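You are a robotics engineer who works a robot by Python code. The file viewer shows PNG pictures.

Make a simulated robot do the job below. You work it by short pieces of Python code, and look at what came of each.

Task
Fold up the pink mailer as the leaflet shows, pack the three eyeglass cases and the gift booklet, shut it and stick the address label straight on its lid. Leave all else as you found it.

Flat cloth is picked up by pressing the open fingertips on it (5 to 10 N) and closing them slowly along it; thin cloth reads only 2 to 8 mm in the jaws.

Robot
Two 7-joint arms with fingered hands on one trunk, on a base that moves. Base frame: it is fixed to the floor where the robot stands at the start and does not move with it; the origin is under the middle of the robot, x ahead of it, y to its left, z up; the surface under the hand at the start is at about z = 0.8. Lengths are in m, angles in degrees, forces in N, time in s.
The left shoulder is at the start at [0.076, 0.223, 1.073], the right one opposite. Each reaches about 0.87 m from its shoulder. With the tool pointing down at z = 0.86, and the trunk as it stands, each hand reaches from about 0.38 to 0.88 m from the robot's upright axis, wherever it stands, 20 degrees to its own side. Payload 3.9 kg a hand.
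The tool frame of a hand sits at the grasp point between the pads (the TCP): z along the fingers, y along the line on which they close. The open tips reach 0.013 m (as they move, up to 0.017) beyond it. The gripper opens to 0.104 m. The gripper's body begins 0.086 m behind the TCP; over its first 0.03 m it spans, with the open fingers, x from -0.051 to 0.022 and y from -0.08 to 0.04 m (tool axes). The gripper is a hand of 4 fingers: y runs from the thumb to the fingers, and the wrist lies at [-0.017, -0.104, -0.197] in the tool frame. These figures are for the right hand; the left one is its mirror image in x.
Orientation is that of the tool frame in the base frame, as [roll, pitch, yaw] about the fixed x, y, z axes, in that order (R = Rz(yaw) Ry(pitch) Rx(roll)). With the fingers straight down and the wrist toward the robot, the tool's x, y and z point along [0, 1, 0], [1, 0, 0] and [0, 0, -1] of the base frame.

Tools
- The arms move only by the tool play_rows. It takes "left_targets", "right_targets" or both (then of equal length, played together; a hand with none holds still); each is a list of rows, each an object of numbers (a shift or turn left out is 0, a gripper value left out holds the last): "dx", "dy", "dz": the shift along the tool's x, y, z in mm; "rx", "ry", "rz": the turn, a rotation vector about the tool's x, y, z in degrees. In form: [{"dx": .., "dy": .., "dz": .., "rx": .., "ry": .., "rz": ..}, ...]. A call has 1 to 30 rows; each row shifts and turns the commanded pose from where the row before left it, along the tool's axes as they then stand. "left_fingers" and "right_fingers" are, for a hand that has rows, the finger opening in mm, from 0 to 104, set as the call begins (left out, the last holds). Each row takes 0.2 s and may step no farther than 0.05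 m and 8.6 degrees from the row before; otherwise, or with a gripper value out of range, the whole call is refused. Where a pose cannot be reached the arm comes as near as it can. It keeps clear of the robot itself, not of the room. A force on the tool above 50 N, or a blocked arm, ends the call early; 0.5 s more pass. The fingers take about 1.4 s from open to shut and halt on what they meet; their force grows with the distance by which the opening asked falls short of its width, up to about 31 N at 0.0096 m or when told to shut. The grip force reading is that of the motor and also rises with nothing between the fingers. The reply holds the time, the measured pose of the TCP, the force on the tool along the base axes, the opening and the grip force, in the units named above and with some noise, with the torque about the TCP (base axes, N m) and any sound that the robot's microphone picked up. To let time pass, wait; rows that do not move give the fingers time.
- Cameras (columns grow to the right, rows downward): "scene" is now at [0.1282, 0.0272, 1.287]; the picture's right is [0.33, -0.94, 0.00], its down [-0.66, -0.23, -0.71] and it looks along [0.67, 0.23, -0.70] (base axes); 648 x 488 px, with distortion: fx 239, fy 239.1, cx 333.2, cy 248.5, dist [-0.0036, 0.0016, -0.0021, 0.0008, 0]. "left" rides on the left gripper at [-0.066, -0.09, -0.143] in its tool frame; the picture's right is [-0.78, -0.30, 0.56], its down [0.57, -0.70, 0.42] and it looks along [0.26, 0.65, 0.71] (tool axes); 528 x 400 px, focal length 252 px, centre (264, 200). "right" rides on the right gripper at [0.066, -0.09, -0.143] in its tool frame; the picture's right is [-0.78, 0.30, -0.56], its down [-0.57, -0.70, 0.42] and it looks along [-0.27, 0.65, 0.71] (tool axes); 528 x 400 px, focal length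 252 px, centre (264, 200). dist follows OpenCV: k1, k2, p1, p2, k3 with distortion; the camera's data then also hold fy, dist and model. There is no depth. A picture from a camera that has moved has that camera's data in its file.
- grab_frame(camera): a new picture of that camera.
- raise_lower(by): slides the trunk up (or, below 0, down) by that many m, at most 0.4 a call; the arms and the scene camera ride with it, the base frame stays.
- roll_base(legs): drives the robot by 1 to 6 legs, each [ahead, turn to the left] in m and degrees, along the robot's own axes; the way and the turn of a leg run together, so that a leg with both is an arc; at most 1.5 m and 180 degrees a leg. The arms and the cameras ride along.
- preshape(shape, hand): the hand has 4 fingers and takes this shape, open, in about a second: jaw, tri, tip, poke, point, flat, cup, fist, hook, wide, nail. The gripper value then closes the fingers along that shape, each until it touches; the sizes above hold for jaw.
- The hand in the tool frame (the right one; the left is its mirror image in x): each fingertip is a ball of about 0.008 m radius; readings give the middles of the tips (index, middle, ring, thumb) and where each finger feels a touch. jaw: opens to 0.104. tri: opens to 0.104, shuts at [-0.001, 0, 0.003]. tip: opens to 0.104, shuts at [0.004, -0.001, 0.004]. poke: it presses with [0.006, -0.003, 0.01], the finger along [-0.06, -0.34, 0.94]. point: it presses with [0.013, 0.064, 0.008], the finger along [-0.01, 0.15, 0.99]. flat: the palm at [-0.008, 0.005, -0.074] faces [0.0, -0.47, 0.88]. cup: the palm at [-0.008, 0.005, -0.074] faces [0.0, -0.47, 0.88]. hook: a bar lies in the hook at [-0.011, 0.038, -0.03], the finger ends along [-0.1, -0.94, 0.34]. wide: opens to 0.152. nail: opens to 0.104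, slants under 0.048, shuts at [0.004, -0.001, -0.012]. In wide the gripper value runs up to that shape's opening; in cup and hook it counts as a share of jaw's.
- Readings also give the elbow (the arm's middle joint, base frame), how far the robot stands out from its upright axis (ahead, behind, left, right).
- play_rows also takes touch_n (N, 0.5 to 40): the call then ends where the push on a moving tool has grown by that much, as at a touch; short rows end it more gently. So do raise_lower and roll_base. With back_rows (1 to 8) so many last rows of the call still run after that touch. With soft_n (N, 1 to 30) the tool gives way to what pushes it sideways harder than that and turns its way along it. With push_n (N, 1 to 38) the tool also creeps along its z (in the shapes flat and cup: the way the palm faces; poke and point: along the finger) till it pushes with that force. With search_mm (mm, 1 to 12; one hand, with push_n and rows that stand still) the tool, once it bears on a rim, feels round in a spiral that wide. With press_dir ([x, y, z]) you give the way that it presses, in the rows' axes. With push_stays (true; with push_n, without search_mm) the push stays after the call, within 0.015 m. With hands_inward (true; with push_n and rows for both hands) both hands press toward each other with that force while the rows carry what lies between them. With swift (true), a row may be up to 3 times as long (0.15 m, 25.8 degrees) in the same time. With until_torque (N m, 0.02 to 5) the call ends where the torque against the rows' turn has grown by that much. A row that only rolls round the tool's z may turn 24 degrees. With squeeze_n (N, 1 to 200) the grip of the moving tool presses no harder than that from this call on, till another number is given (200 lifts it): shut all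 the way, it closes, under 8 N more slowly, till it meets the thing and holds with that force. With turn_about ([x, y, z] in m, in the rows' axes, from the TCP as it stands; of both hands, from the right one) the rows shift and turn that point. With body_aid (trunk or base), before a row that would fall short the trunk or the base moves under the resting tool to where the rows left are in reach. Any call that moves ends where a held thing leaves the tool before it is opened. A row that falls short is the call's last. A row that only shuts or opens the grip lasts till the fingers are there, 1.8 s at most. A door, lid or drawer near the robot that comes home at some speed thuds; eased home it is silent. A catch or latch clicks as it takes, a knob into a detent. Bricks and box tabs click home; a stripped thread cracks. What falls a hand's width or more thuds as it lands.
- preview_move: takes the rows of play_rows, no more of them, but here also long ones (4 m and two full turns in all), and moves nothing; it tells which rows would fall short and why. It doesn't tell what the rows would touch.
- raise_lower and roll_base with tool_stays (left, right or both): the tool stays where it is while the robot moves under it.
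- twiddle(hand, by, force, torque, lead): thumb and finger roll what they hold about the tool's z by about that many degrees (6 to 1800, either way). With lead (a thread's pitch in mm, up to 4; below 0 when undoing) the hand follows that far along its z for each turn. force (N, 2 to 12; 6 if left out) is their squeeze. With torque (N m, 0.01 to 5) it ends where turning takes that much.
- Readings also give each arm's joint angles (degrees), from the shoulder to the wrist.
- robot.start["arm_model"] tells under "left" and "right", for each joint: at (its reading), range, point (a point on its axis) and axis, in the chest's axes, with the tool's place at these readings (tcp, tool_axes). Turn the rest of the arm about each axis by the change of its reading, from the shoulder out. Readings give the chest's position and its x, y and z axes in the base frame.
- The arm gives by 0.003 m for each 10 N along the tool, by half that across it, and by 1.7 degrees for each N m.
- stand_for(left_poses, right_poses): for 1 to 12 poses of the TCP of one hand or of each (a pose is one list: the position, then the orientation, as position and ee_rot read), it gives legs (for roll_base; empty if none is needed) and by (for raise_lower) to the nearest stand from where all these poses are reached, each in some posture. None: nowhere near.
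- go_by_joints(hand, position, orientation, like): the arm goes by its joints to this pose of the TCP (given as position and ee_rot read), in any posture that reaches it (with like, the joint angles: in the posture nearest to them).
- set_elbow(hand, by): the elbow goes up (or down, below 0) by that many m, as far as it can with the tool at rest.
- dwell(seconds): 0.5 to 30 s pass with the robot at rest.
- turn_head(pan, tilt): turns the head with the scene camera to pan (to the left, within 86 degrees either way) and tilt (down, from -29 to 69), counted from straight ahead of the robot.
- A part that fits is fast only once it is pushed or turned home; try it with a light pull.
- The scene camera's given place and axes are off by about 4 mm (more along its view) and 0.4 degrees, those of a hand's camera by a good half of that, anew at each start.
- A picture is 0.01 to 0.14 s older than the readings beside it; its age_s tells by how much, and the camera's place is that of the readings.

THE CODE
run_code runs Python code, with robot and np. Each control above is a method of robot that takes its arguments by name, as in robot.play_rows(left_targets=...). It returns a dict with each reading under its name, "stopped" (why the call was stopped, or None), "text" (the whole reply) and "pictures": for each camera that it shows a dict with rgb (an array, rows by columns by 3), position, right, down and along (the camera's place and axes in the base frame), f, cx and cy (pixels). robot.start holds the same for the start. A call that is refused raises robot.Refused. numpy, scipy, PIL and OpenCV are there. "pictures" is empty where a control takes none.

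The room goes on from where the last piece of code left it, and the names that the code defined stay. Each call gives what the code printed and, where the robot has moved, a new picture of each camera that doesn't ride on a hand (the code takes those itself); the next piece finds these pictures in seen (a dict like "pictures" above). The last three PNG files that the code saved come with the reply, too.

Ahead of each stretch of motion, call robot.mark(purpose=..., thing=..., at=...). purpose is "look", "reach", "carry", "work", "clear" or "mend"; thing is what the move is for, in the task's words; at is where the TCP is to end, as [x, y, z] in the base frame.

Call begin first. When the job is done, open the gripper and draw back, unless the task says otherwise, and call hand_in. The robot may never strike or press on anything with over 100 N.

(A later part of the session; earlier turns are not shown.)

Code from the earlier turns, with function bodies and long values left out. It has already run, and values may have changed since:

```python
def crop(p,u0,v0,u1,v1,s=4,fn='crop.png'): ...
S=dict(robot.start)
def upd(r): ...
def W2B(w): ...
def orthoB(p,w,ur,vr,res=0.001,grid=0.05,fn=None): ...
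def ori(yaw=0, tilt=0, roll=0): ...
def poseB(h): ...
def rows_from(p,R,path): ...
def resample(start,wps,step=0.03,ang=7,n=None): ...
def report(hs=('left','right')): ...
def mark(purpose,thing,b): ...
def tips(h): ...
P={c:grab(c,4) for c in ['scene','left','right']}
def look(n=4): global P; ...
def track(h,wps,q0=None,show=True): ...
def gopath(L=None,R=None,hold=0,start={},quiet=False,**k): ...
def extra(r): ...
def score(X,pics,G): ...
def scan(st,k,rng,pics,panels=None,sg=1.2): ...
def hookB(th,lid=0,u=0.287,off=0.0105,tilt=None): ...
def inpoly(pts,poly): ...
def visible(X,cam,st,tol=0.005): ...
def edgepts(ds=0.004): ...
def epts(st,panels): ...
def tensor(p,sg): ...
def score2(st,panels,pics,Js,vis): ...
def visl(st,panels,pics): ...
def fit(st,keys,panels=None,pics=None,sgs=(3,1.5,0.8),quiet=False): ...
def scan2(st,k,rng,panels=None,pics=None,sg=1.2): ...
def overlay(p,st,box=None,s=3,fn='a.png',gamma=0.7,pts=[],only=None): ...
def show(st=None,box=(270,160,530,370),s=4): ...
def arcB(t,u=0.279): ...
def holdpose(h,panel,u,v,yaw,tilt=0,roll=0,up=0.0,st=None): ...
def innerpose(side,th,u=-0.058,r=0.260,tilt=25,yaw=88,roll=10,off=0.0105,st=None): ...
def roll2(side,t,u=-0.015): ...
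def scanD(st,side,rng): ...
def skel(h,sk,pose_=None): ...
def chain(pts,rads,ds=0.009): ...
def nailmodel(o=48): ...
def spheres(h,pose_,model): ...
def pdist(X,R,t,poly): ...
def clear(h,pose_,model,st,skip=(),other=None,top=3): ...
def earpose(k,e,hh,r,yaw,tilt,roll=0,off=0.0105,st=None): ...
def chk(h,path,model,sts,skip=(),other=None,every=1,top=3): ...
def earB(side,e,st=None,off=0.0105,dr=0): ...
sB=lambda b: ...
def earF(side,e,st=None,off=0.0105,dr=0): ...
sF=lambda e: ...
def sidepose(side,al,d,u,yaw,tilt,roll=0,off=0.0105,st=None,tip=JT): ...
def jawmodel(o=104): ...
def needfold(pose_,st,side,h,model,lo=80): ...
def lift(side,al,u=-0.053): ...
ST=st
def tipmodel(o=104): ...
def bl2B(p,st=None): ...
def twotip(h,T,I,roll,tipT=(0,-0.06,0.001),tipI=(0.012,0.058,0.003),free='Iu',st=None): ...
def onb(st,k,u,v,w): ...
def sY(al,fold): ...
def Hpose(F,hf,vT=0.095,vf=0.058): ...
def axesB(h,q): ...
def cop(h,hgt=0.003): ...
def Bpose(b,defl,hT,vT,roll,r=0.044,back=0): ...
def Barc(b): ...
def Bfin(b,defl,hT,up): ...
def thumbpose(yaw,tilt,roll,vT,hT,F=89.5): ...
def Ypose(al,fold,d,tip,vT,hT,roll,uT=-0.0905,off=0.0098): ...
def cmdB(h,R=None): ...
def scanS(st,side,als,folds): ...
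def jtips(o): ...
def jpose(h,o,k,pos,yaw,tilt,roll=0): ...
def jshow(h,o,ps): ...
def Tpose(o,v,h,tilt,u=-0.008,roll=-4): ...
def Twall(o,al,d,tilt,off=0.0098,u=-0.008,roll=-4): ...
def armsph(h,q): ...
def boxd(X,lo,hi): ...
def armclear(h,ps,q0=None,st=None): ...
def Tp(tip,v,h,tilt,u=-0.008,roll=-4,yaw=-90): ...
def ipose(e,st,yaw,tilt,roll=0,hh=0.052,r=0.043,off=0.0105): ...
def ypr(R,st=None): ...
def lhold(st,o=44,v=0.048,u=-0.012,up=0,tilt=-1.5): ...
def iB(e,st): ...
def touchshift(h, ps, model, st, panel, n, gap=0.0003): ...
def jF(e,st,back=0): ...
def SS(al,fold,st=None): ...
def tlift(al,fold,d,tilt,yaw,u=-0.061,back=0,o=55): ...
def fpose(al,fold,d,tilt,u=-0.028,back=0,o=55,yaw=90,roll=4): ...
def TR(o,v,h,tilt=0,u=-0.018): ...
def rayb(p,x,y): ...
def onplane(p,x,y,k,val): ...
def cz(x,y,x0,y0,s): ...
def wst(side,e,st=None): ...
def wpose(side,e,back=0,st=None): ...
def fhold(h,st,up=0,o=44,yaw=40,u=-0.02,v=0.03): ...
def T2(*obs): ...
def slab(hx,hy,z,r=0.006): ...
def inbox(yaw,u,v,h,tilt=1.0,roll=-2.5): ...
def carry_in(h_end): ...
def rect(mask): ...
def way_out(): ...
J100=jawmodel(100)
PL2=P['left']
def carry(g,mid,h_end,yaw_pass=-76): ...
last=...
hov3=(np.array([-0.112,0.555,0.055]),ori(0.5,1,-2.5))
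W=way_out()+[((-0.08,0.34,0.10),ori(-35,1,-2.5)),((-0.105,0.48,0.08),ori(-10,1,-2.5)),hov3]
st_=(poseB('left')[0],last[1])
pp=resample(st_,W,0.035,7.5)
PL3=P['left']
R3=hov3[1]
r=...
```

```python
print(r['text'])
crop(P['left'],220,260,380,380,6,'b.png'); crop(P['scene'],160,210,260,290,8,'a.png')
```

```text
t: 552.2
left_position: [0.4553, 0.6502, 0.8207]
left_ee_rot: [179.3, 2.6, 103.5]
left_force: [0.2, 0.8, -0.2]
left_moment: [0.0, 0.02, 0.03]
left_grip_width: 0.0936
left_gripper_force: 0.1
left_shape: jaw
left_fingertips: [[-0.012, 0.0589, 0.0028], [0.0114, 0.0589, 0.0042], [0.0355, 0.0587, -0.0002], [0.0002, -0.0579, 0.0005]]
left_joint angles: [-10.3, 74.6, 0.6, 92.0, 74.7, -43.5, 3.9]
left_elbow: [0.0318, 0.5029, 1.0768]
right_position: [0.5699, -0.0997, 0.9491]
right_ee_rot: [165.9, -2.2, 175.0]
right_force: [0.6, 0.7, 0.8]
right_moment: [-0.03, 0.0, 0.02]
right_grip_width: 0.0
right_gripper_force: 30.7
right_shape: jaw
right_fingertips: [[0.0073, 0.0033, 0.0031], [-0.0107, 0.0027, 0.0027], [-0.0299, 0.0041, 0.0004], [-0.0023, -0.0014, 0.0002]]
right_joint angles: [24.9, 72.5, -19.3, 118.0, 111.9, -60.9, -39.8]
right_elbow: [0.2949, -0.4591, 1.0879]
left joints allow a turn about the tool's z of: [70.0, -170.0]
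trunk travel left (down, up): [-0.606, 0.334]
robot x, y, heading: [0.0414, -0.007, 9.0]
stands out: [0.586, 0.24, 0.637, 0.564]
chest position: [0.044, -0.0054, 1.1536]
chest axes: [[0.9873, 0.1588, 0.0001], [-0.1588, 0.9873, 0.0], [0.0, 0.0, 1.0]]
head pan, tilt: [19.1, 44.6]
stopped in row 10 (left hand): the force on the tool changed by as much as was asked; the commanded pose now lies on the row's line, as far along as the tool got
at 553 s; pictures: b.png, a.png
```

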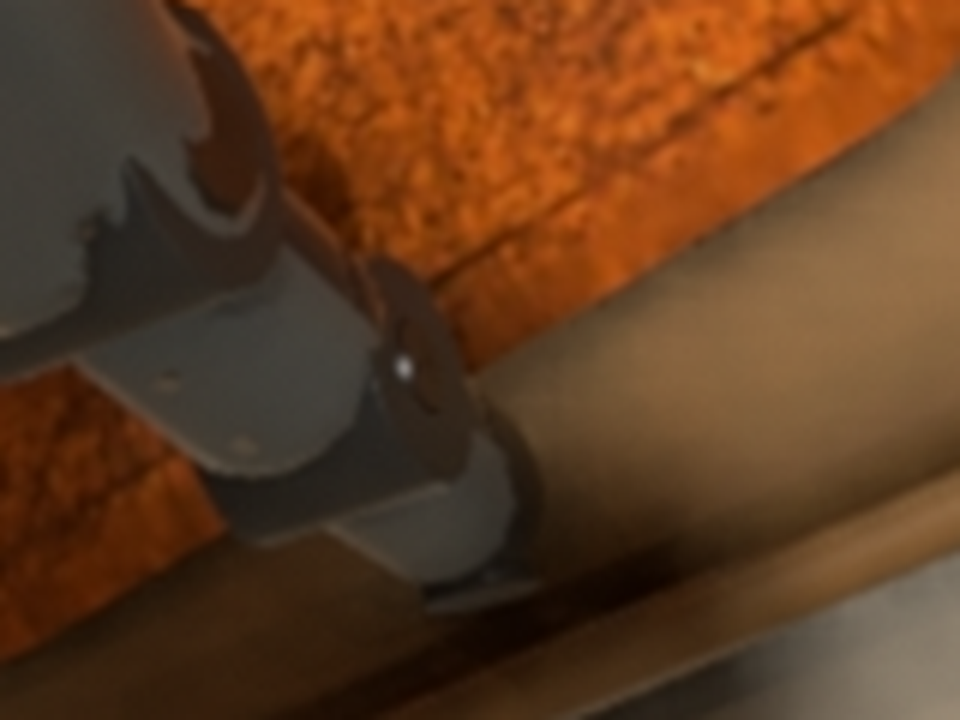

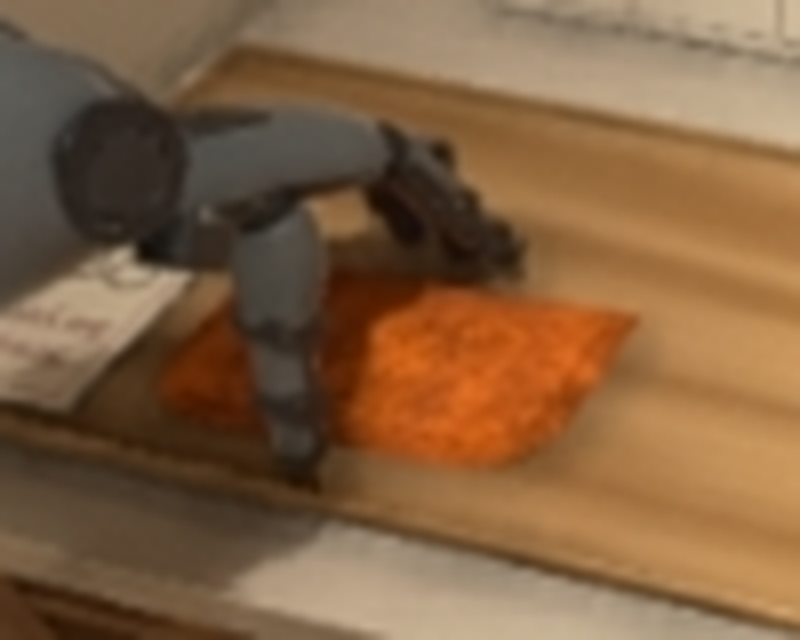

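```python
p=poseB('left')[0]; R3b=ori(2.0,1,-2.5)
r=gopath(L=[(p+[0.0025,0.001,0],R3b),(p+[0.0015,0.002,-0.002],R3b),(p+[0.001,0.002,-0.004],R3b)],start={'left':(p,R3)},touch_n=3)
print(np.round(tips('left'),4))
if poseB('left')[0][2]<0.0188:
    r=upd(robot.play_rows(left_targets=[{}]*2,left_fingers=60,squeeze_n=14)); extra(r); report(['left'])
    print(np.round(tips('left'),4))
look(2); crop(P['left'],0,0,528,400,2,'b.png')
```

```text
left B [-0.0926  0.5576  0.0179] z [ 0.01 -0.04 -1.  ] F [0.1 0.3 0.8] w 0.0993 gf 0.1 q [-10, 74, 0, 92, 73, -43, 6]
[[-0.0333  0.5475  0.0164]
 [-0.0341  0.5708  0.0139]
 [-0.0351  0.5951  0.0172]
 [-0.1528  0.5551  0.0153]]
  > left_mean force: [-0.11, -0.03, 1.5]
  > left_touch: [[-0.0106, 0.0448, 0.0051], [0.013, 0.0474, 0.0072], [0.0338, 0.0423, 0.0032], [0.0005, -0.0468, 0.0033]]
  > right_mean force: [-0.1, 0.04, 0.28]
left B [-0.0924  0.5574  0.0183] z [ 0.02 -0.04 -1.  ] F [0.7 0.3 2.1] w 0.0885 gf 13.8 q [-10, 74, 0, 92, 73, -43, 6]
[[-0.0418  0.548   0.016 ]
 [-0.0436  0.5697  0.0145]
 [-0.0447  0.5928  0.0188]
 [-0.1456  0.5561  0.0135]]
at 555 s; pictures: scene, b.png
```

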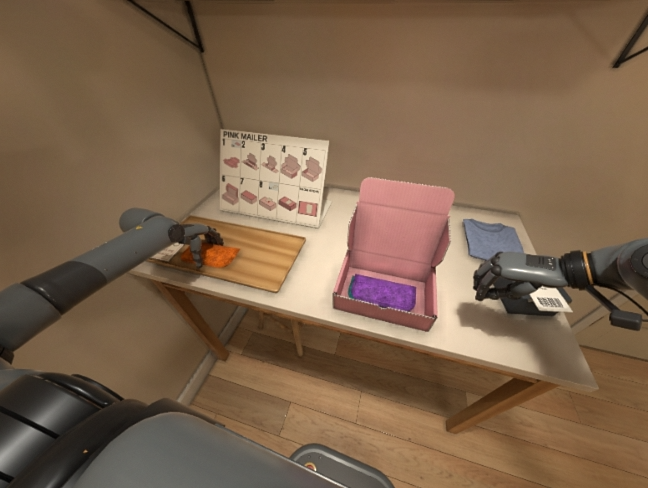

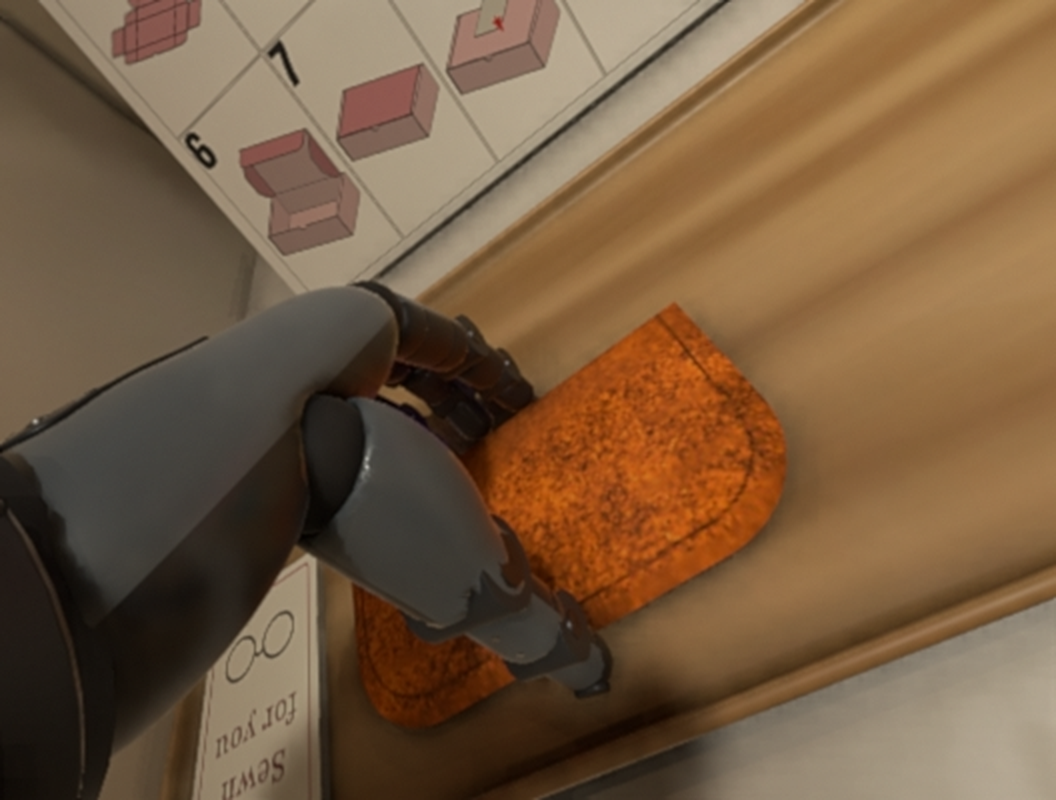

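```python
g=(poseB('left')[0]-[0,0,0.0005],R3b)
mid=[((-0.088,0.50,0.085),ori(-10,1,-2.5)),((-0.11,0.35,0.108),ori(-50,1,-2.5))]
path,mc,e=carry(g,mid,0.046)
if mc>=8 and e<0.002:
    mark('carry','orange eyeglass case',inbox(0,0,0,0.033)[0])
    r=gopath(L=path,start={'left':g})
    last=path[-1]
    look(2); crop(P['left'],0,0,528,400,2,'b.png'); crop(P['right'],0,0,528,400,2,'c.png')
```

```text
27 ('case-bL', 22)
ik err 0.0
  > left_touch: [[-0.0113, 0.0442, 0.0068], [0.0111, 0.0446, 0.0051], [0.034, 0.0431, 0.0031], [-0.0003, -0.0466, 0.0036]]
left B [-0.0988 -0.0075  0.042 ] z [ 0.01 -0.05 -1.  ] F [-0.4 -0.2  0.1] w 0.0888 gf 14.0 q [36, 32, -56, 113, 12, -88, 74]
at 561 s; pictures: scene, b.png, c.png
```

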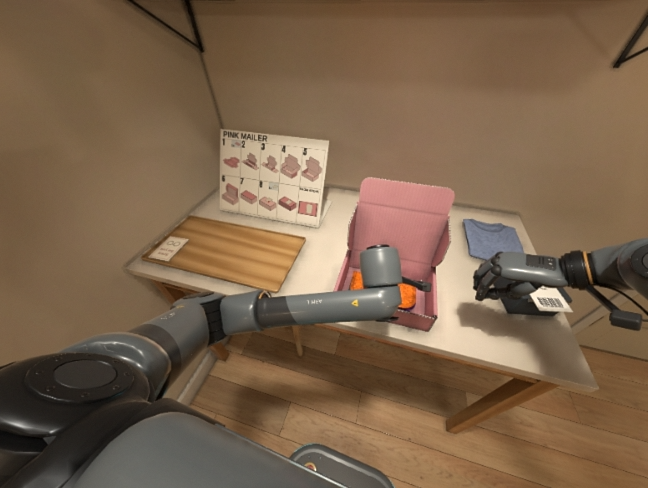

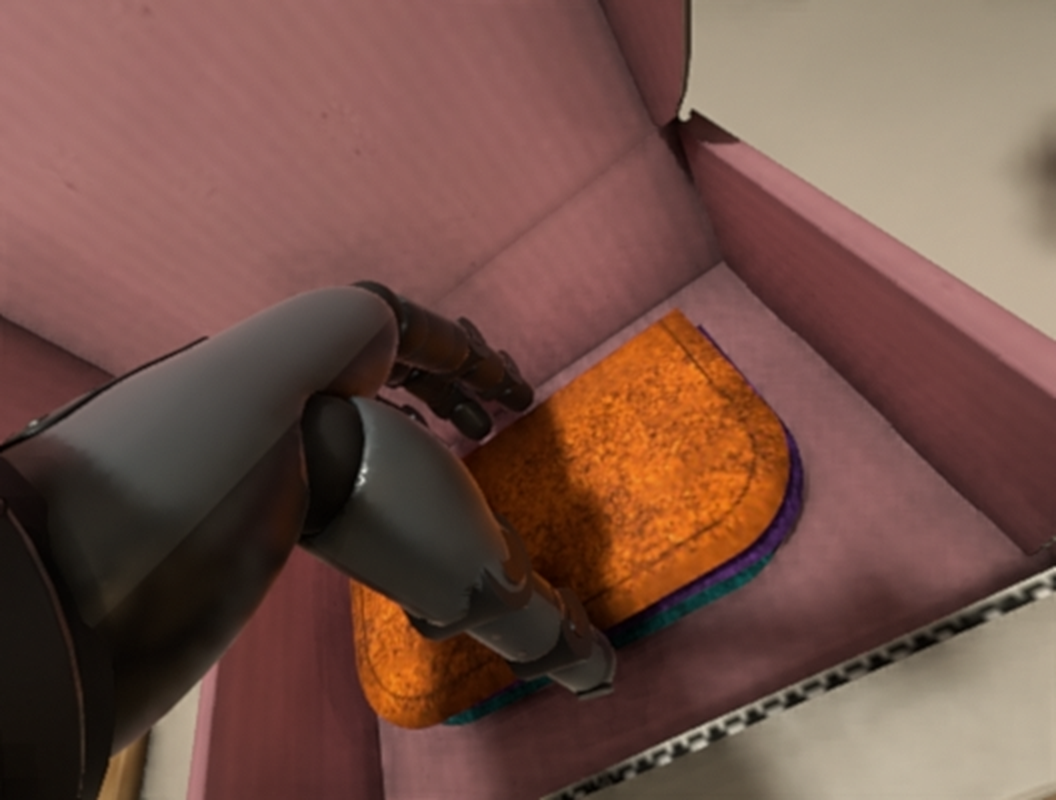

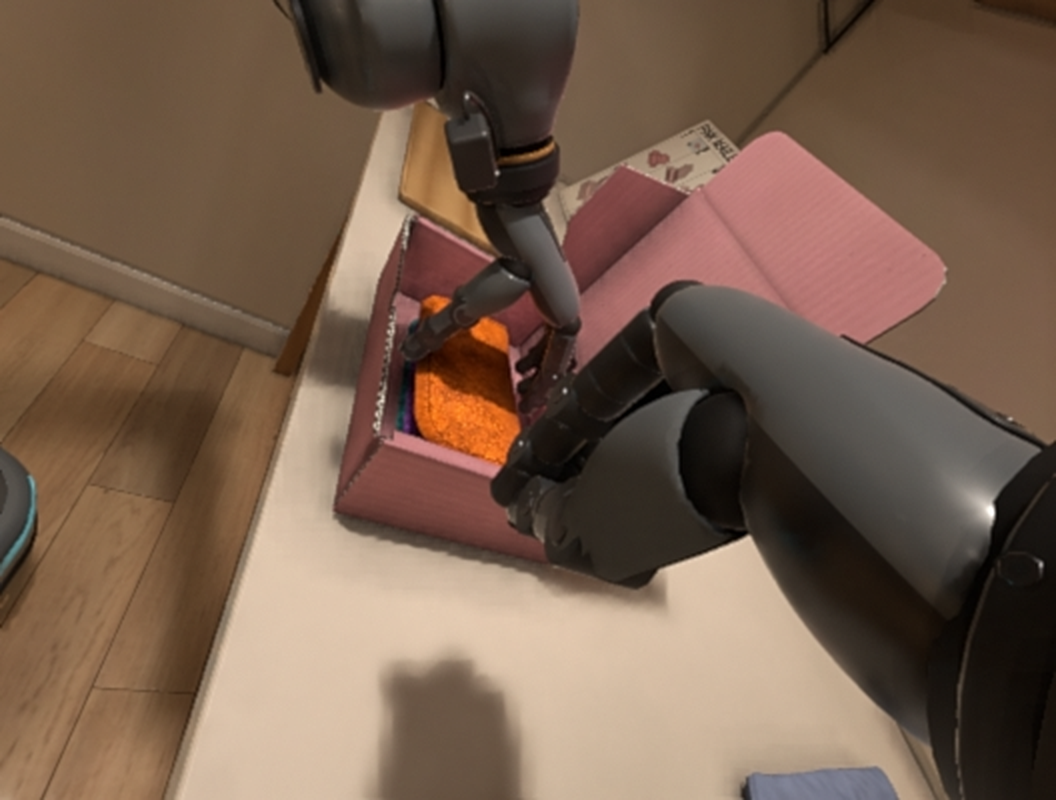

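```python
p=poseB('left')[0]; Re=ori(ST['yaw']-1.5,1,-2.5)
tg=np.array([-0.0965,-0.0075,0.031])
r=gopath(L=[(p+(tg-p)*f,Re) for f in (0.35,0.6,0.8,1.0)],start={'left':(p,last[1])},touch_n=1.5)
last=(poseB('left')[0],Re)
orthoB(PL3,0.009,(-0.20,-0.02),(0.64,0.84),0.0002,grid=0.02,fn='a.png')
orthoB(PL2,0.009,(-0.20,-0.02),(0.64,0.84),0.0002,grid=0.02,fn='b.png')
look(4)
crop(P['scene'],110,190,230,300,8,'c.png')
```

```text
STOPPED stopped in row 4 (left hand): the force on the tool changed by as much as was asked; the commanded pose now lies on the row's line, as far along as the tool got
  > left_touch: [[-0.0117, 0.0439, 0.0072], [0.0115, 0.0432, 0.0049], [0.0336, 0.0414, 0.0049], [0.0004, -0.0477, 0.0049]]
  > stopped in row 4 (left hand): the force on the tool changed by as much as was asked; the commanded pose now lies on the row's line, as far along as the tool got
left B [-0.0948 -0.0064  0.0338] z [ 0.02 -0.05 -1.  ] F [-0.2  0.3  0. ] w 0.0895 gf 13.8 q [35, 32, -57, 112, 12, -85, 73]
at 563 s; pictures: scene, a.png, b.png, c.png
```

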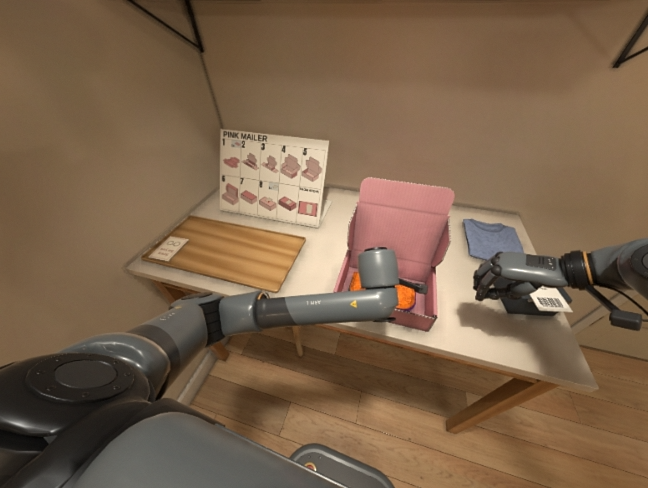

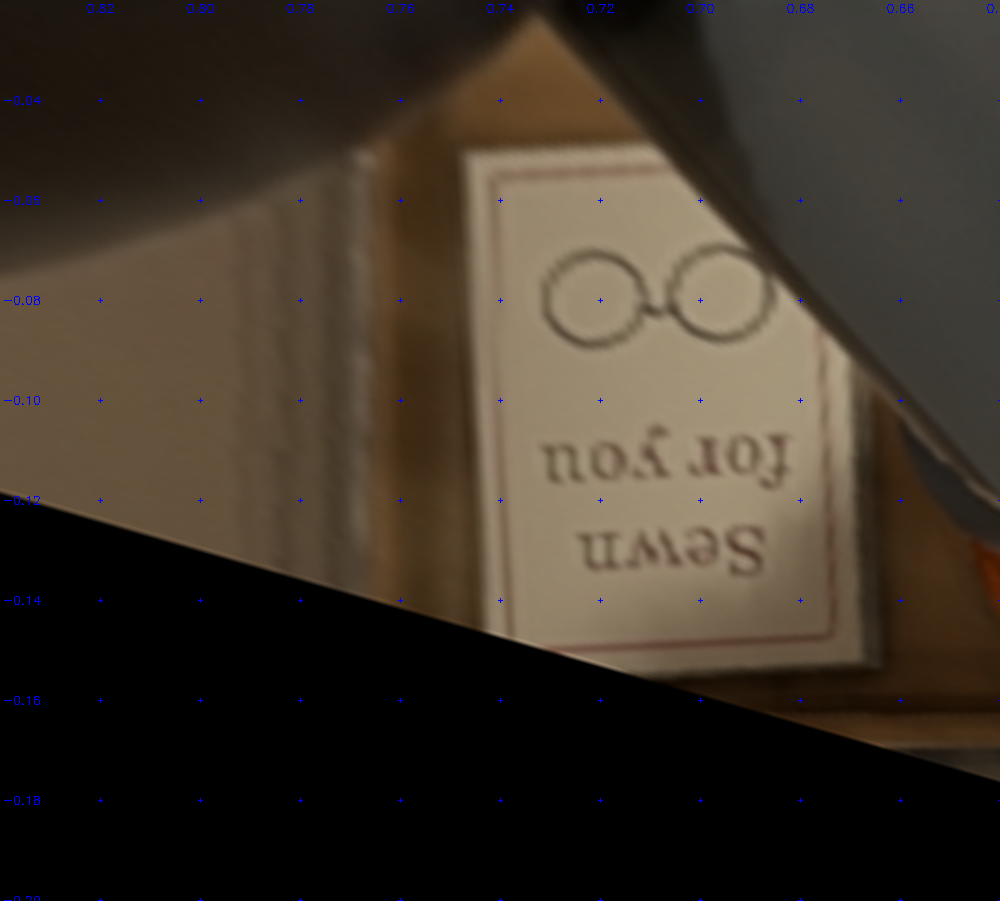

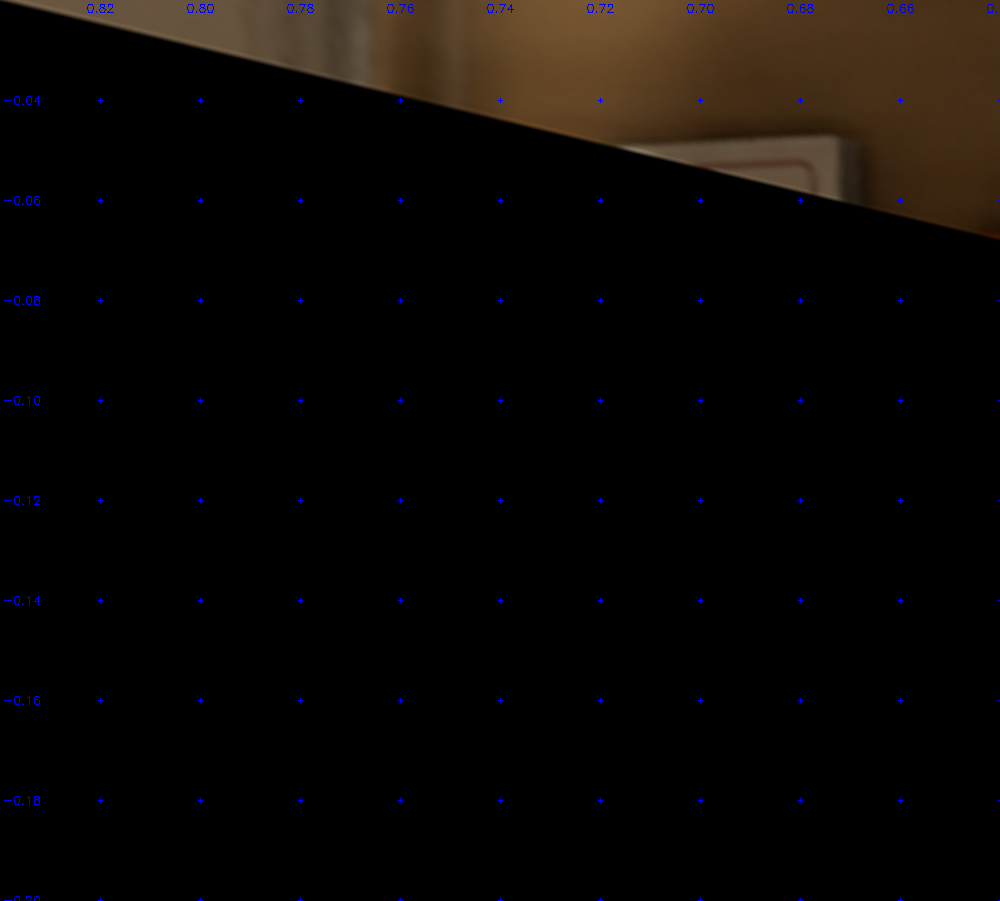

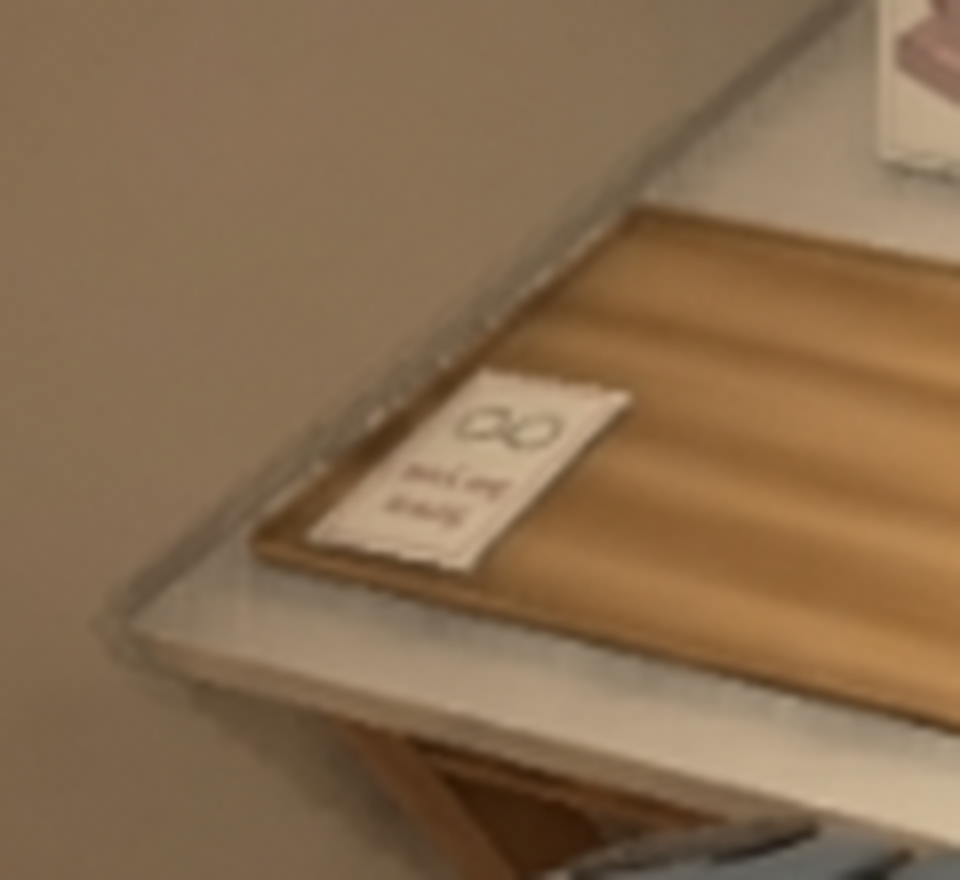

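```python
RBk=ori(92.5,0,3.4)
hov4=(np.array([-0.1015,0.685,0.042]),RBk)
W=way_out()+[((-0.08,0.34,0.10),ori(-32,1,-2.5)),((-0.085,0.48,0.09),ori(10,0,0)),((-0.095,0.61,0.07),ori(56,0,2)),hov4]
pp=resample(last,W,0.035,7.5)
print(len(pp),min([clear('left',p,J100,ST,top=1)[0] for p in pp[1:]],key=lambda c:c[1]))
q=track('left',W+[((-0.1015,0.685,0.017),RBk)])
rows=rows_from(*last,resample(last,W,0.06,14))
print(len(rows)); print(robot.preview_move(left_targets=rows)['text'])
print(armclear('left',((-0.1015,0.685,0.017),RBk),q))
```

```text
34 ('ttip-F', 20)
[-0.098 -0.005  0.095] [47, 40, -60, 119, 24, -90, 81] marg 24 err 0.0 0.0 elbow [-0.32  0.34  0.22] wrist [-0.21  0.02  0.29]
[-0.122  0.003  0.112] [50, 52, -62, 128, 34, -77, 70] marg 16 err 0.0 0.0 elbow [-0.33  0.39  0.26] wrist [-0.22  0.06  0.31]
[-0.155  0.04   0.112] [44, 67, -55, 135, 52, -57, 39] marg 9 err 0.0 0.0 elbow [-0.37  0.45  0.29] wrist [-0.21  0.13  0.31]
[-0.167  0.105  0.112] [38, 81, -46, 135, 81, -48, 4] marg 9 err 0.0 0.0 elbow [-0.42  0.48  0.33] wrist [-0.19  0.21  0.31]
[-0.151  0.185  0.11 ] [27, 90, -34, 130, 96, -45, -12] marg 13 err 0.0 0.0 elbow [-0.46  0.5   0.36] wrist [-0.18  0.29  0.3 ]
[-0.08  0.34  0.1 ] [14, 96, -26, 115, 95, -38, -3] marg 29 err 0.0 0.0 elbow [-0.49  0.51  0.38] wrist [-0.16  0.42  0.29]
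[-0.085  0.48   0.09 ] [3, 109, -31, 112, 63, -29, 56] marg 32 err 0.0 0.0 elbow [-0.51  0.5   0.43] wrist [-0.19  0.48  0.29]
[-0.095  0.61   0.07 ] [8, 95, -32, 96, 52, -58, 85] marg 48 err 0.0 0.0 elbow [-0.5   0.51  0.37] wrist [-0.16  0.53  0.27]
[-0.102  0.685  0.042] [29, 78, -43, 69, 50, -79, 98] marg 36 err 0.0 0.0 elbow [-0.43  0.49  0.31] wrist [-0.1   0.58  0.24]
[-0.102  0.685  0.017] [30, 77, -47, 66, 50, -76, 100] marg 39 err 0.0 0.0 elbow [-0.43  0.48  0.3 ] wrist [-0.1   0.58  0.21]
19
every row is in reach
left fingertips at the last pose, as now bent (base frame): [[0.415, 0.826, 0.838], [0.393, 0.821, 0.839], [0.372, 0.813, 0.844], [0.431, 0.726, 0.839]]
([('tray', 103), ('table', 133), ('leaflet', 184)], array([ 30.75468607,  77.56395076, -49.38369625,  66.59921074,
        51.25643109, -75.24114729, 100.59307695]))
at 563 s; pictures: scene
```

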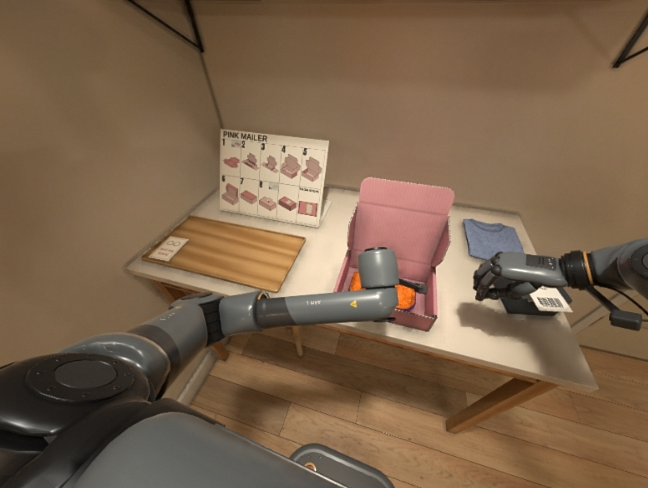

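```python
mark('clear','orange eyeglass case',W[0][0])
r=upd(robot.play_rows(left_targets=[{}],left_fingers=100)); extra(r)
st_=(poseB('left')[0],last[1])
pp=resample(st_,W,0.035,7.5)
mark('reach','gift booklet',hov4[0])
r=gopath(L=pp[:17],start={'left':st_},quiet=True)
if not r['stopped']:
    r=gopath(L=pp[17:],start={'left':pp[16]},left_fingers=88)
print(np.round(tips('left'),4))
look(4); PL4=P['left']
crop(P['left'],0,0,528,400,2,'b.png')
orthoB(P['left'],0.0085,(-0.20,-0.02),(0.62,0.82),0.0002,grid=0.02,fn='a.png')
crop(P['scene'],100,130,530,350,3,'c.png')
```

```text
> left_mean force: [-0.04, 0.07, 0.01]
  > right_mean force: [-0.06, 0.02, 0.03]
left B [-0.1009  0.6851  0.043 ] z [-0.06  0.   -1.  ] F [-0.5  0.5 -0.1] w 0.0883 gf 0.0 q [21, 65, -17, 65, 30, -86, 88]
[[-0.0917  0.7368  0.0389]
 [-0.114   0.7357  0.04  ]
 [-0.1367  0.7351  0.0447]
 [-0.0992  0.6318  0.0395]]
at 577 s; pictures: scene, b.png, a.png, c.png
```

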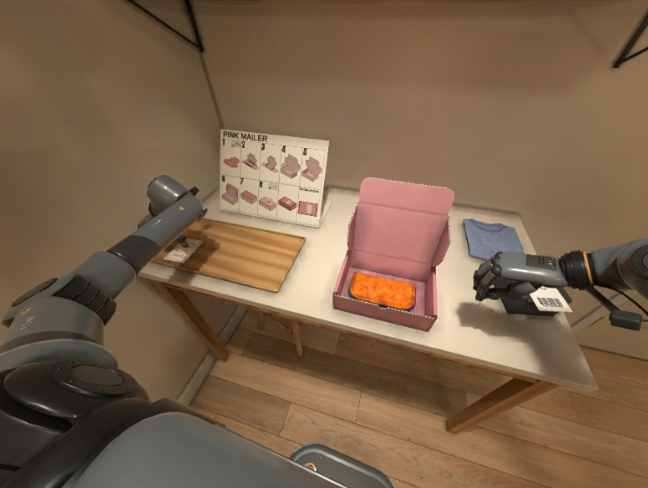

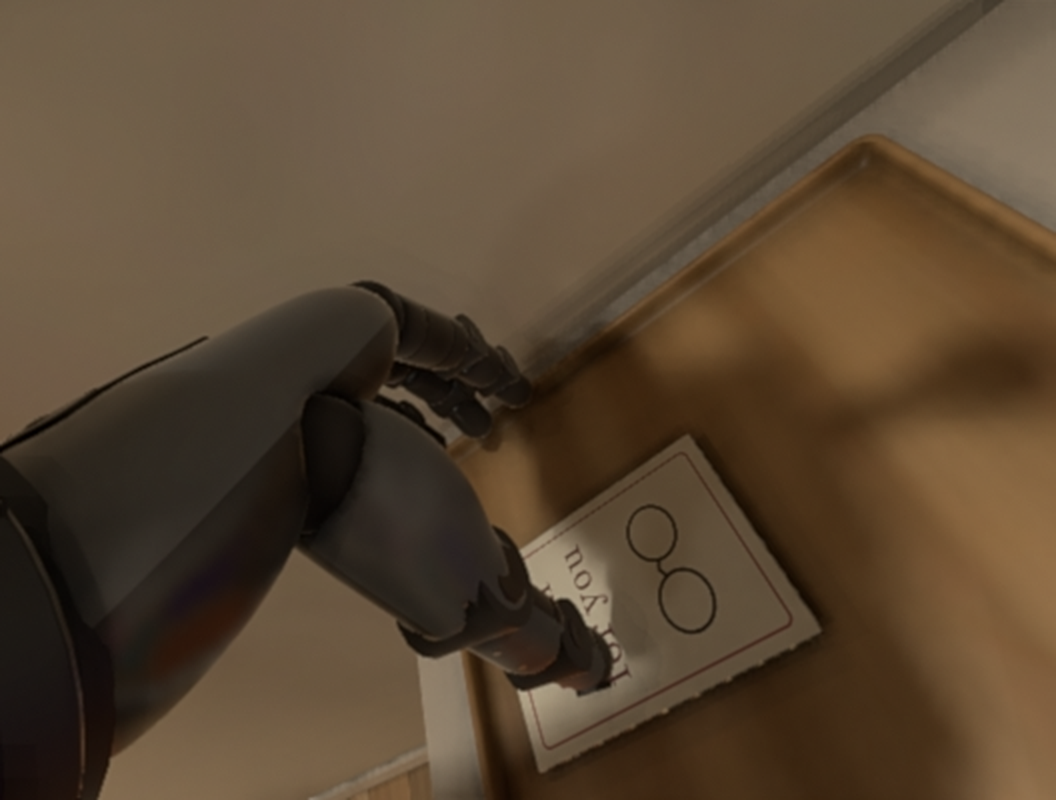

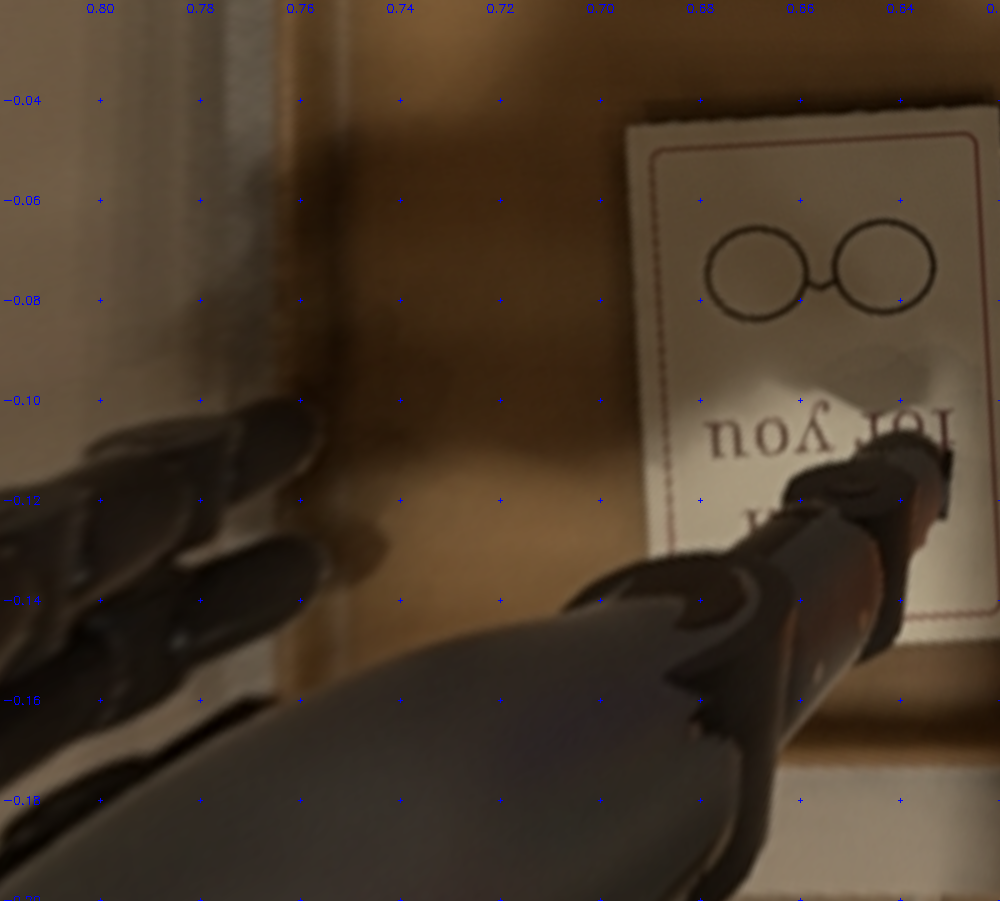

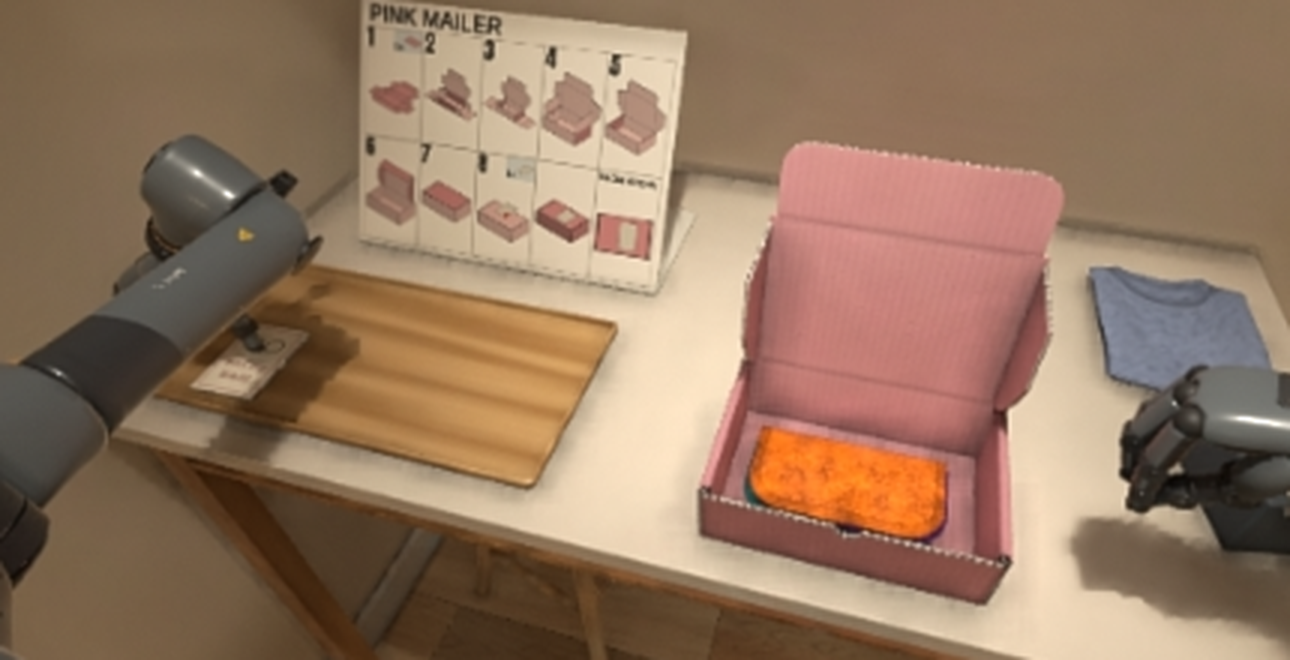

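```python
crop(PL4,250,200,430,400,5,'b.png')
orthoB(PL4,0.0085,(-0.18,-0.02),(0.58,0.74),0.0002,grid=0.02,fn='a.png')
orthoB(P['scene'],0.0085,(-0.22,0.10),(0.25,0.82),0.0005,grid=0.05,fn='c.png')
print(W2B(PL4['position']))
print(fit(ST,['x','y','yaw'],['F','sR','lid','tuck','bL','bR'],[P['scene'],P['right']]) is None)
```

```text
[-0.01929366  0.5998809   0.18142881]
{'x': -0.0974, 'y': -0.0051, 'yaw': -0.1} score 399.6
False
at 577 s; pictures: b.png, a.png, c.png
```

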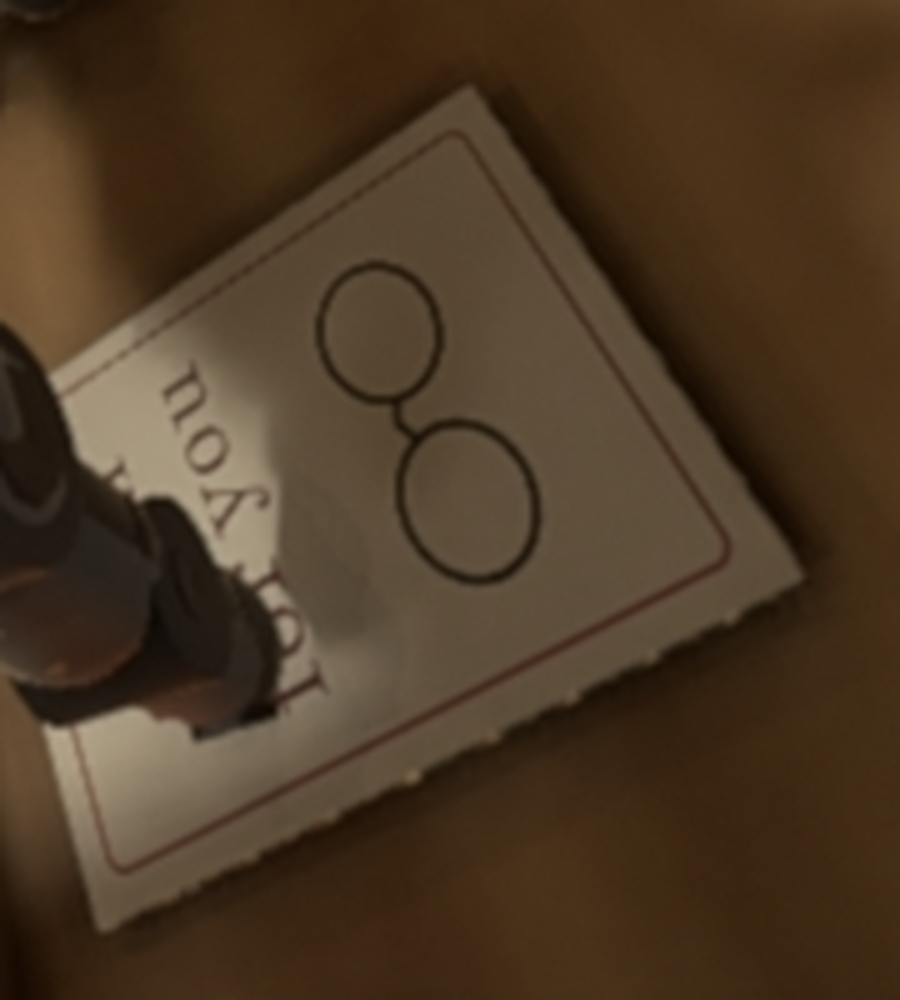

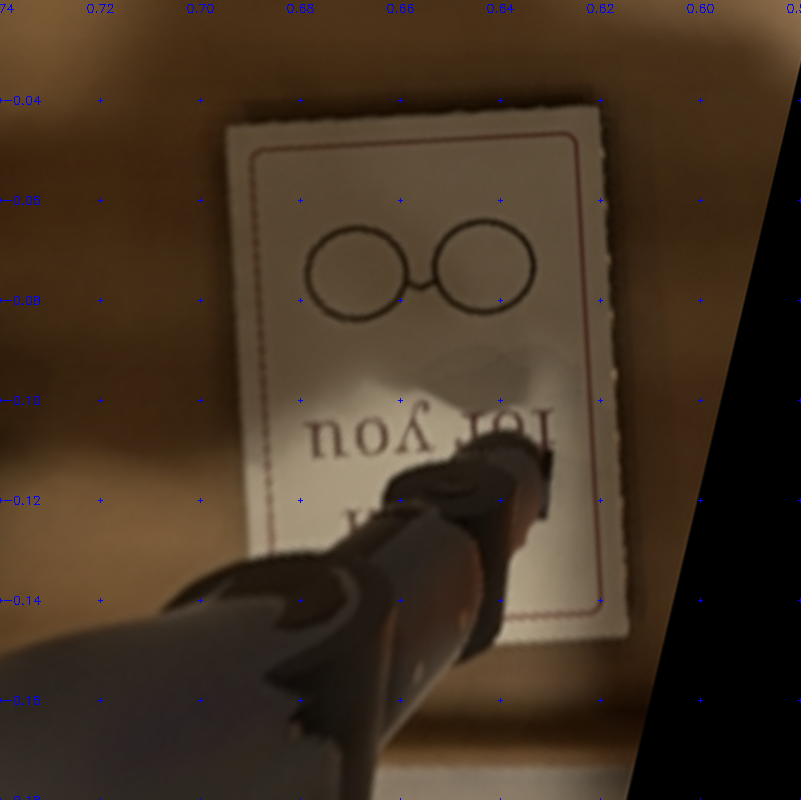

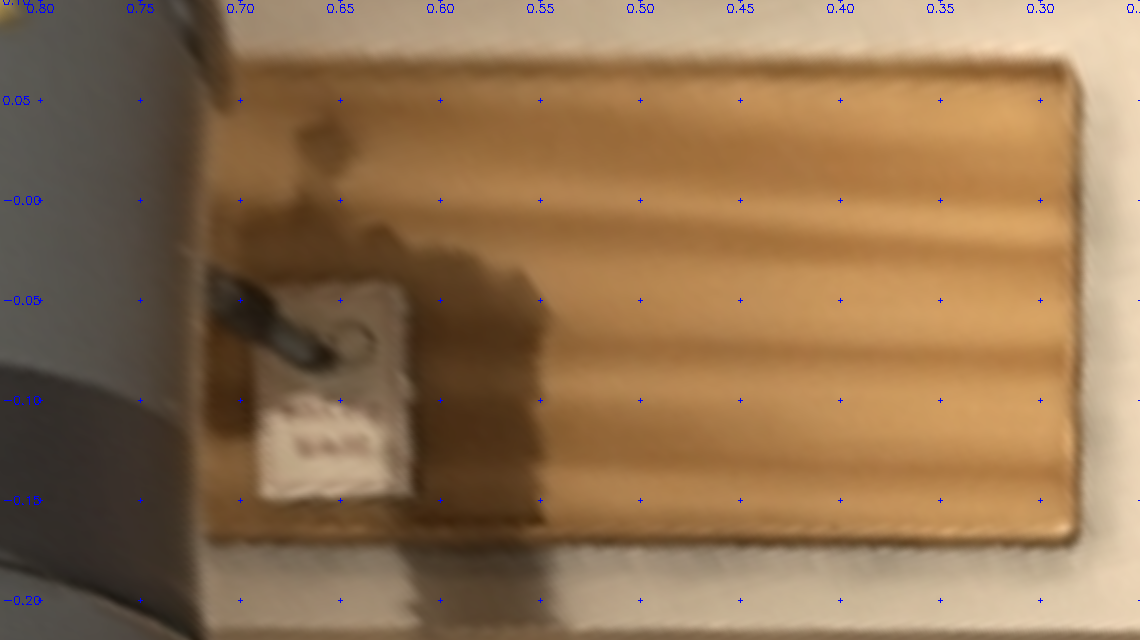

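```python
RBk=ori(93.1,0,0.8); cb=np.array([-0.0953,0.6545,0])
mark('reach','gift booklet',cb+[0,0,0.017])
p=poseB('left')[0]
r=gopath(L=[(np.r_[(p+cb)[:2]/2,0.039],ori(92.8,0,2)),(cb+[0,0.002,0.031],RBk),(cb+[0,0,0.024],RBk)],start={'left':(p,hov4[1])},quiet=True)
p=poseB('left')[0]; print(p)
r=gopath(L=[(cb+[0,0,z],RBk) for z in (0.021,0.0185,0.0165,0.015,0.0135)],start={'left':(p,RBk)},touch_n=3)
print(np.round(tips('left'),4))
look(2); crop(P['left'],0,0,528,400,2,'b.png')
```

```text
[-0.09502826  0.6539337   0.0247    ]
STOPPED stopped in row 4 (left hand): the force on the tool changed by as much as was asked; the commanded pose now lies on the row's line, as far along as the tool got
  > left_touch: [-, -, -, [0.0, -0.0533, 0.0111]]
  > stopped in row 4 (left hand): the force on the tool changed by as much as was asked; the commanded pose now lies on the row's line, as far along as the tool got
left B [-0.096   0.6553  0.0206] z [-0.02 -0.   -1.  ] F [-0.2  0.3  0.5] w 0.0884 gf 0.2 q [18, 63, -17, 70, 29, -86, 95]
[[-0.0871  0.7071  0.0168]
 [-0.1094  0.7058  0.017 ]
 [-0.1323  0.705   0.0207]
 [-0.0938  0.6019  0.0172]]
at 579 s; pictures: scene, b.png
```

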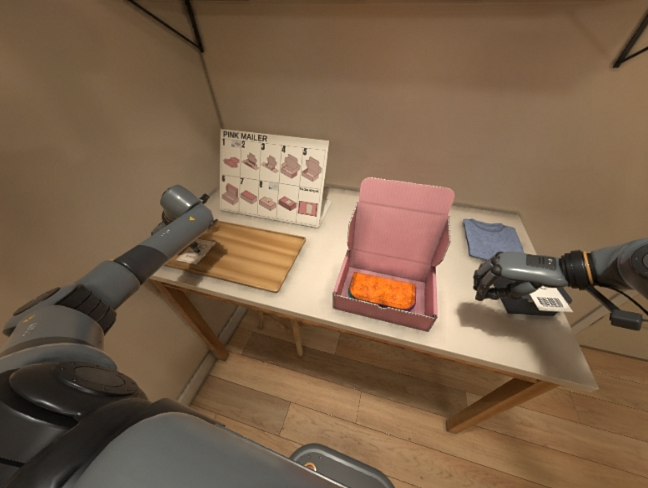

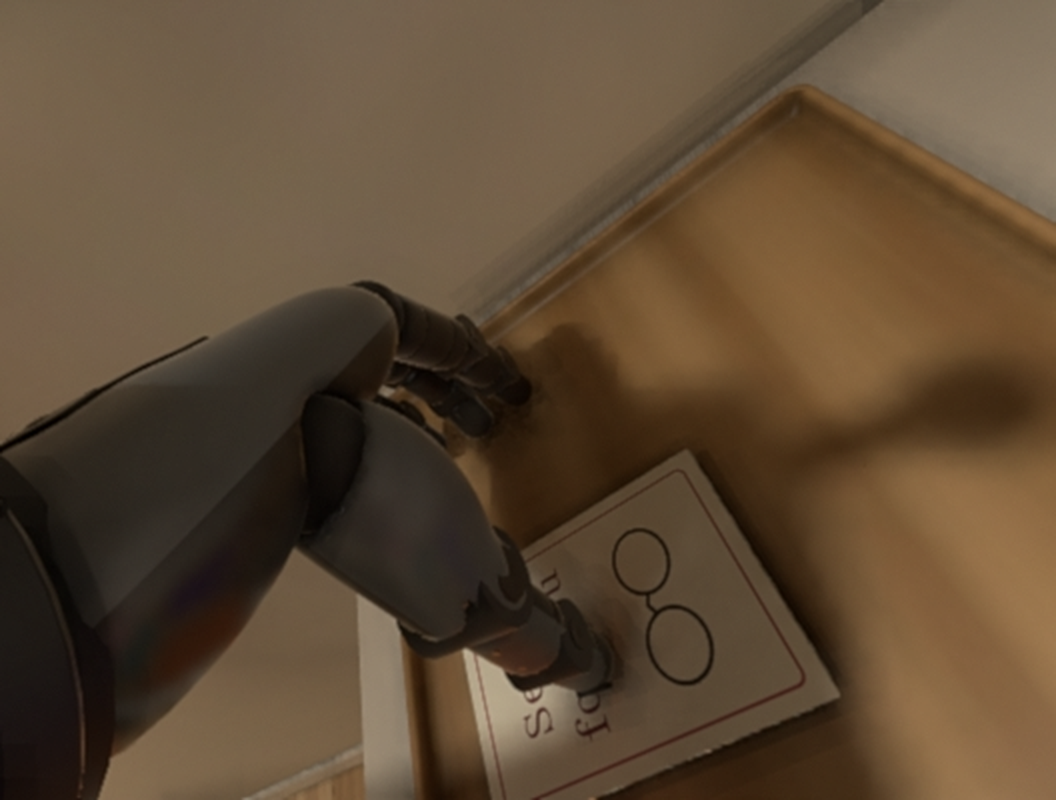

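```python
look(4); PL5=P['left']
orthoB(PL5,0.009,(-0.20,0.10),(0.52,0.82),0.0003,grid=0.02,fn='a.png')
orthoB(P['scene'],0.009,(-0.22,0.10),(0.25,0.82),0.0005,grid=0.05,fn='c.png')
crop(P['scene'],130,170,330,310,5,'b.png')
```

```text
at 579 s; pictures: a.png, c.png, b.png
```

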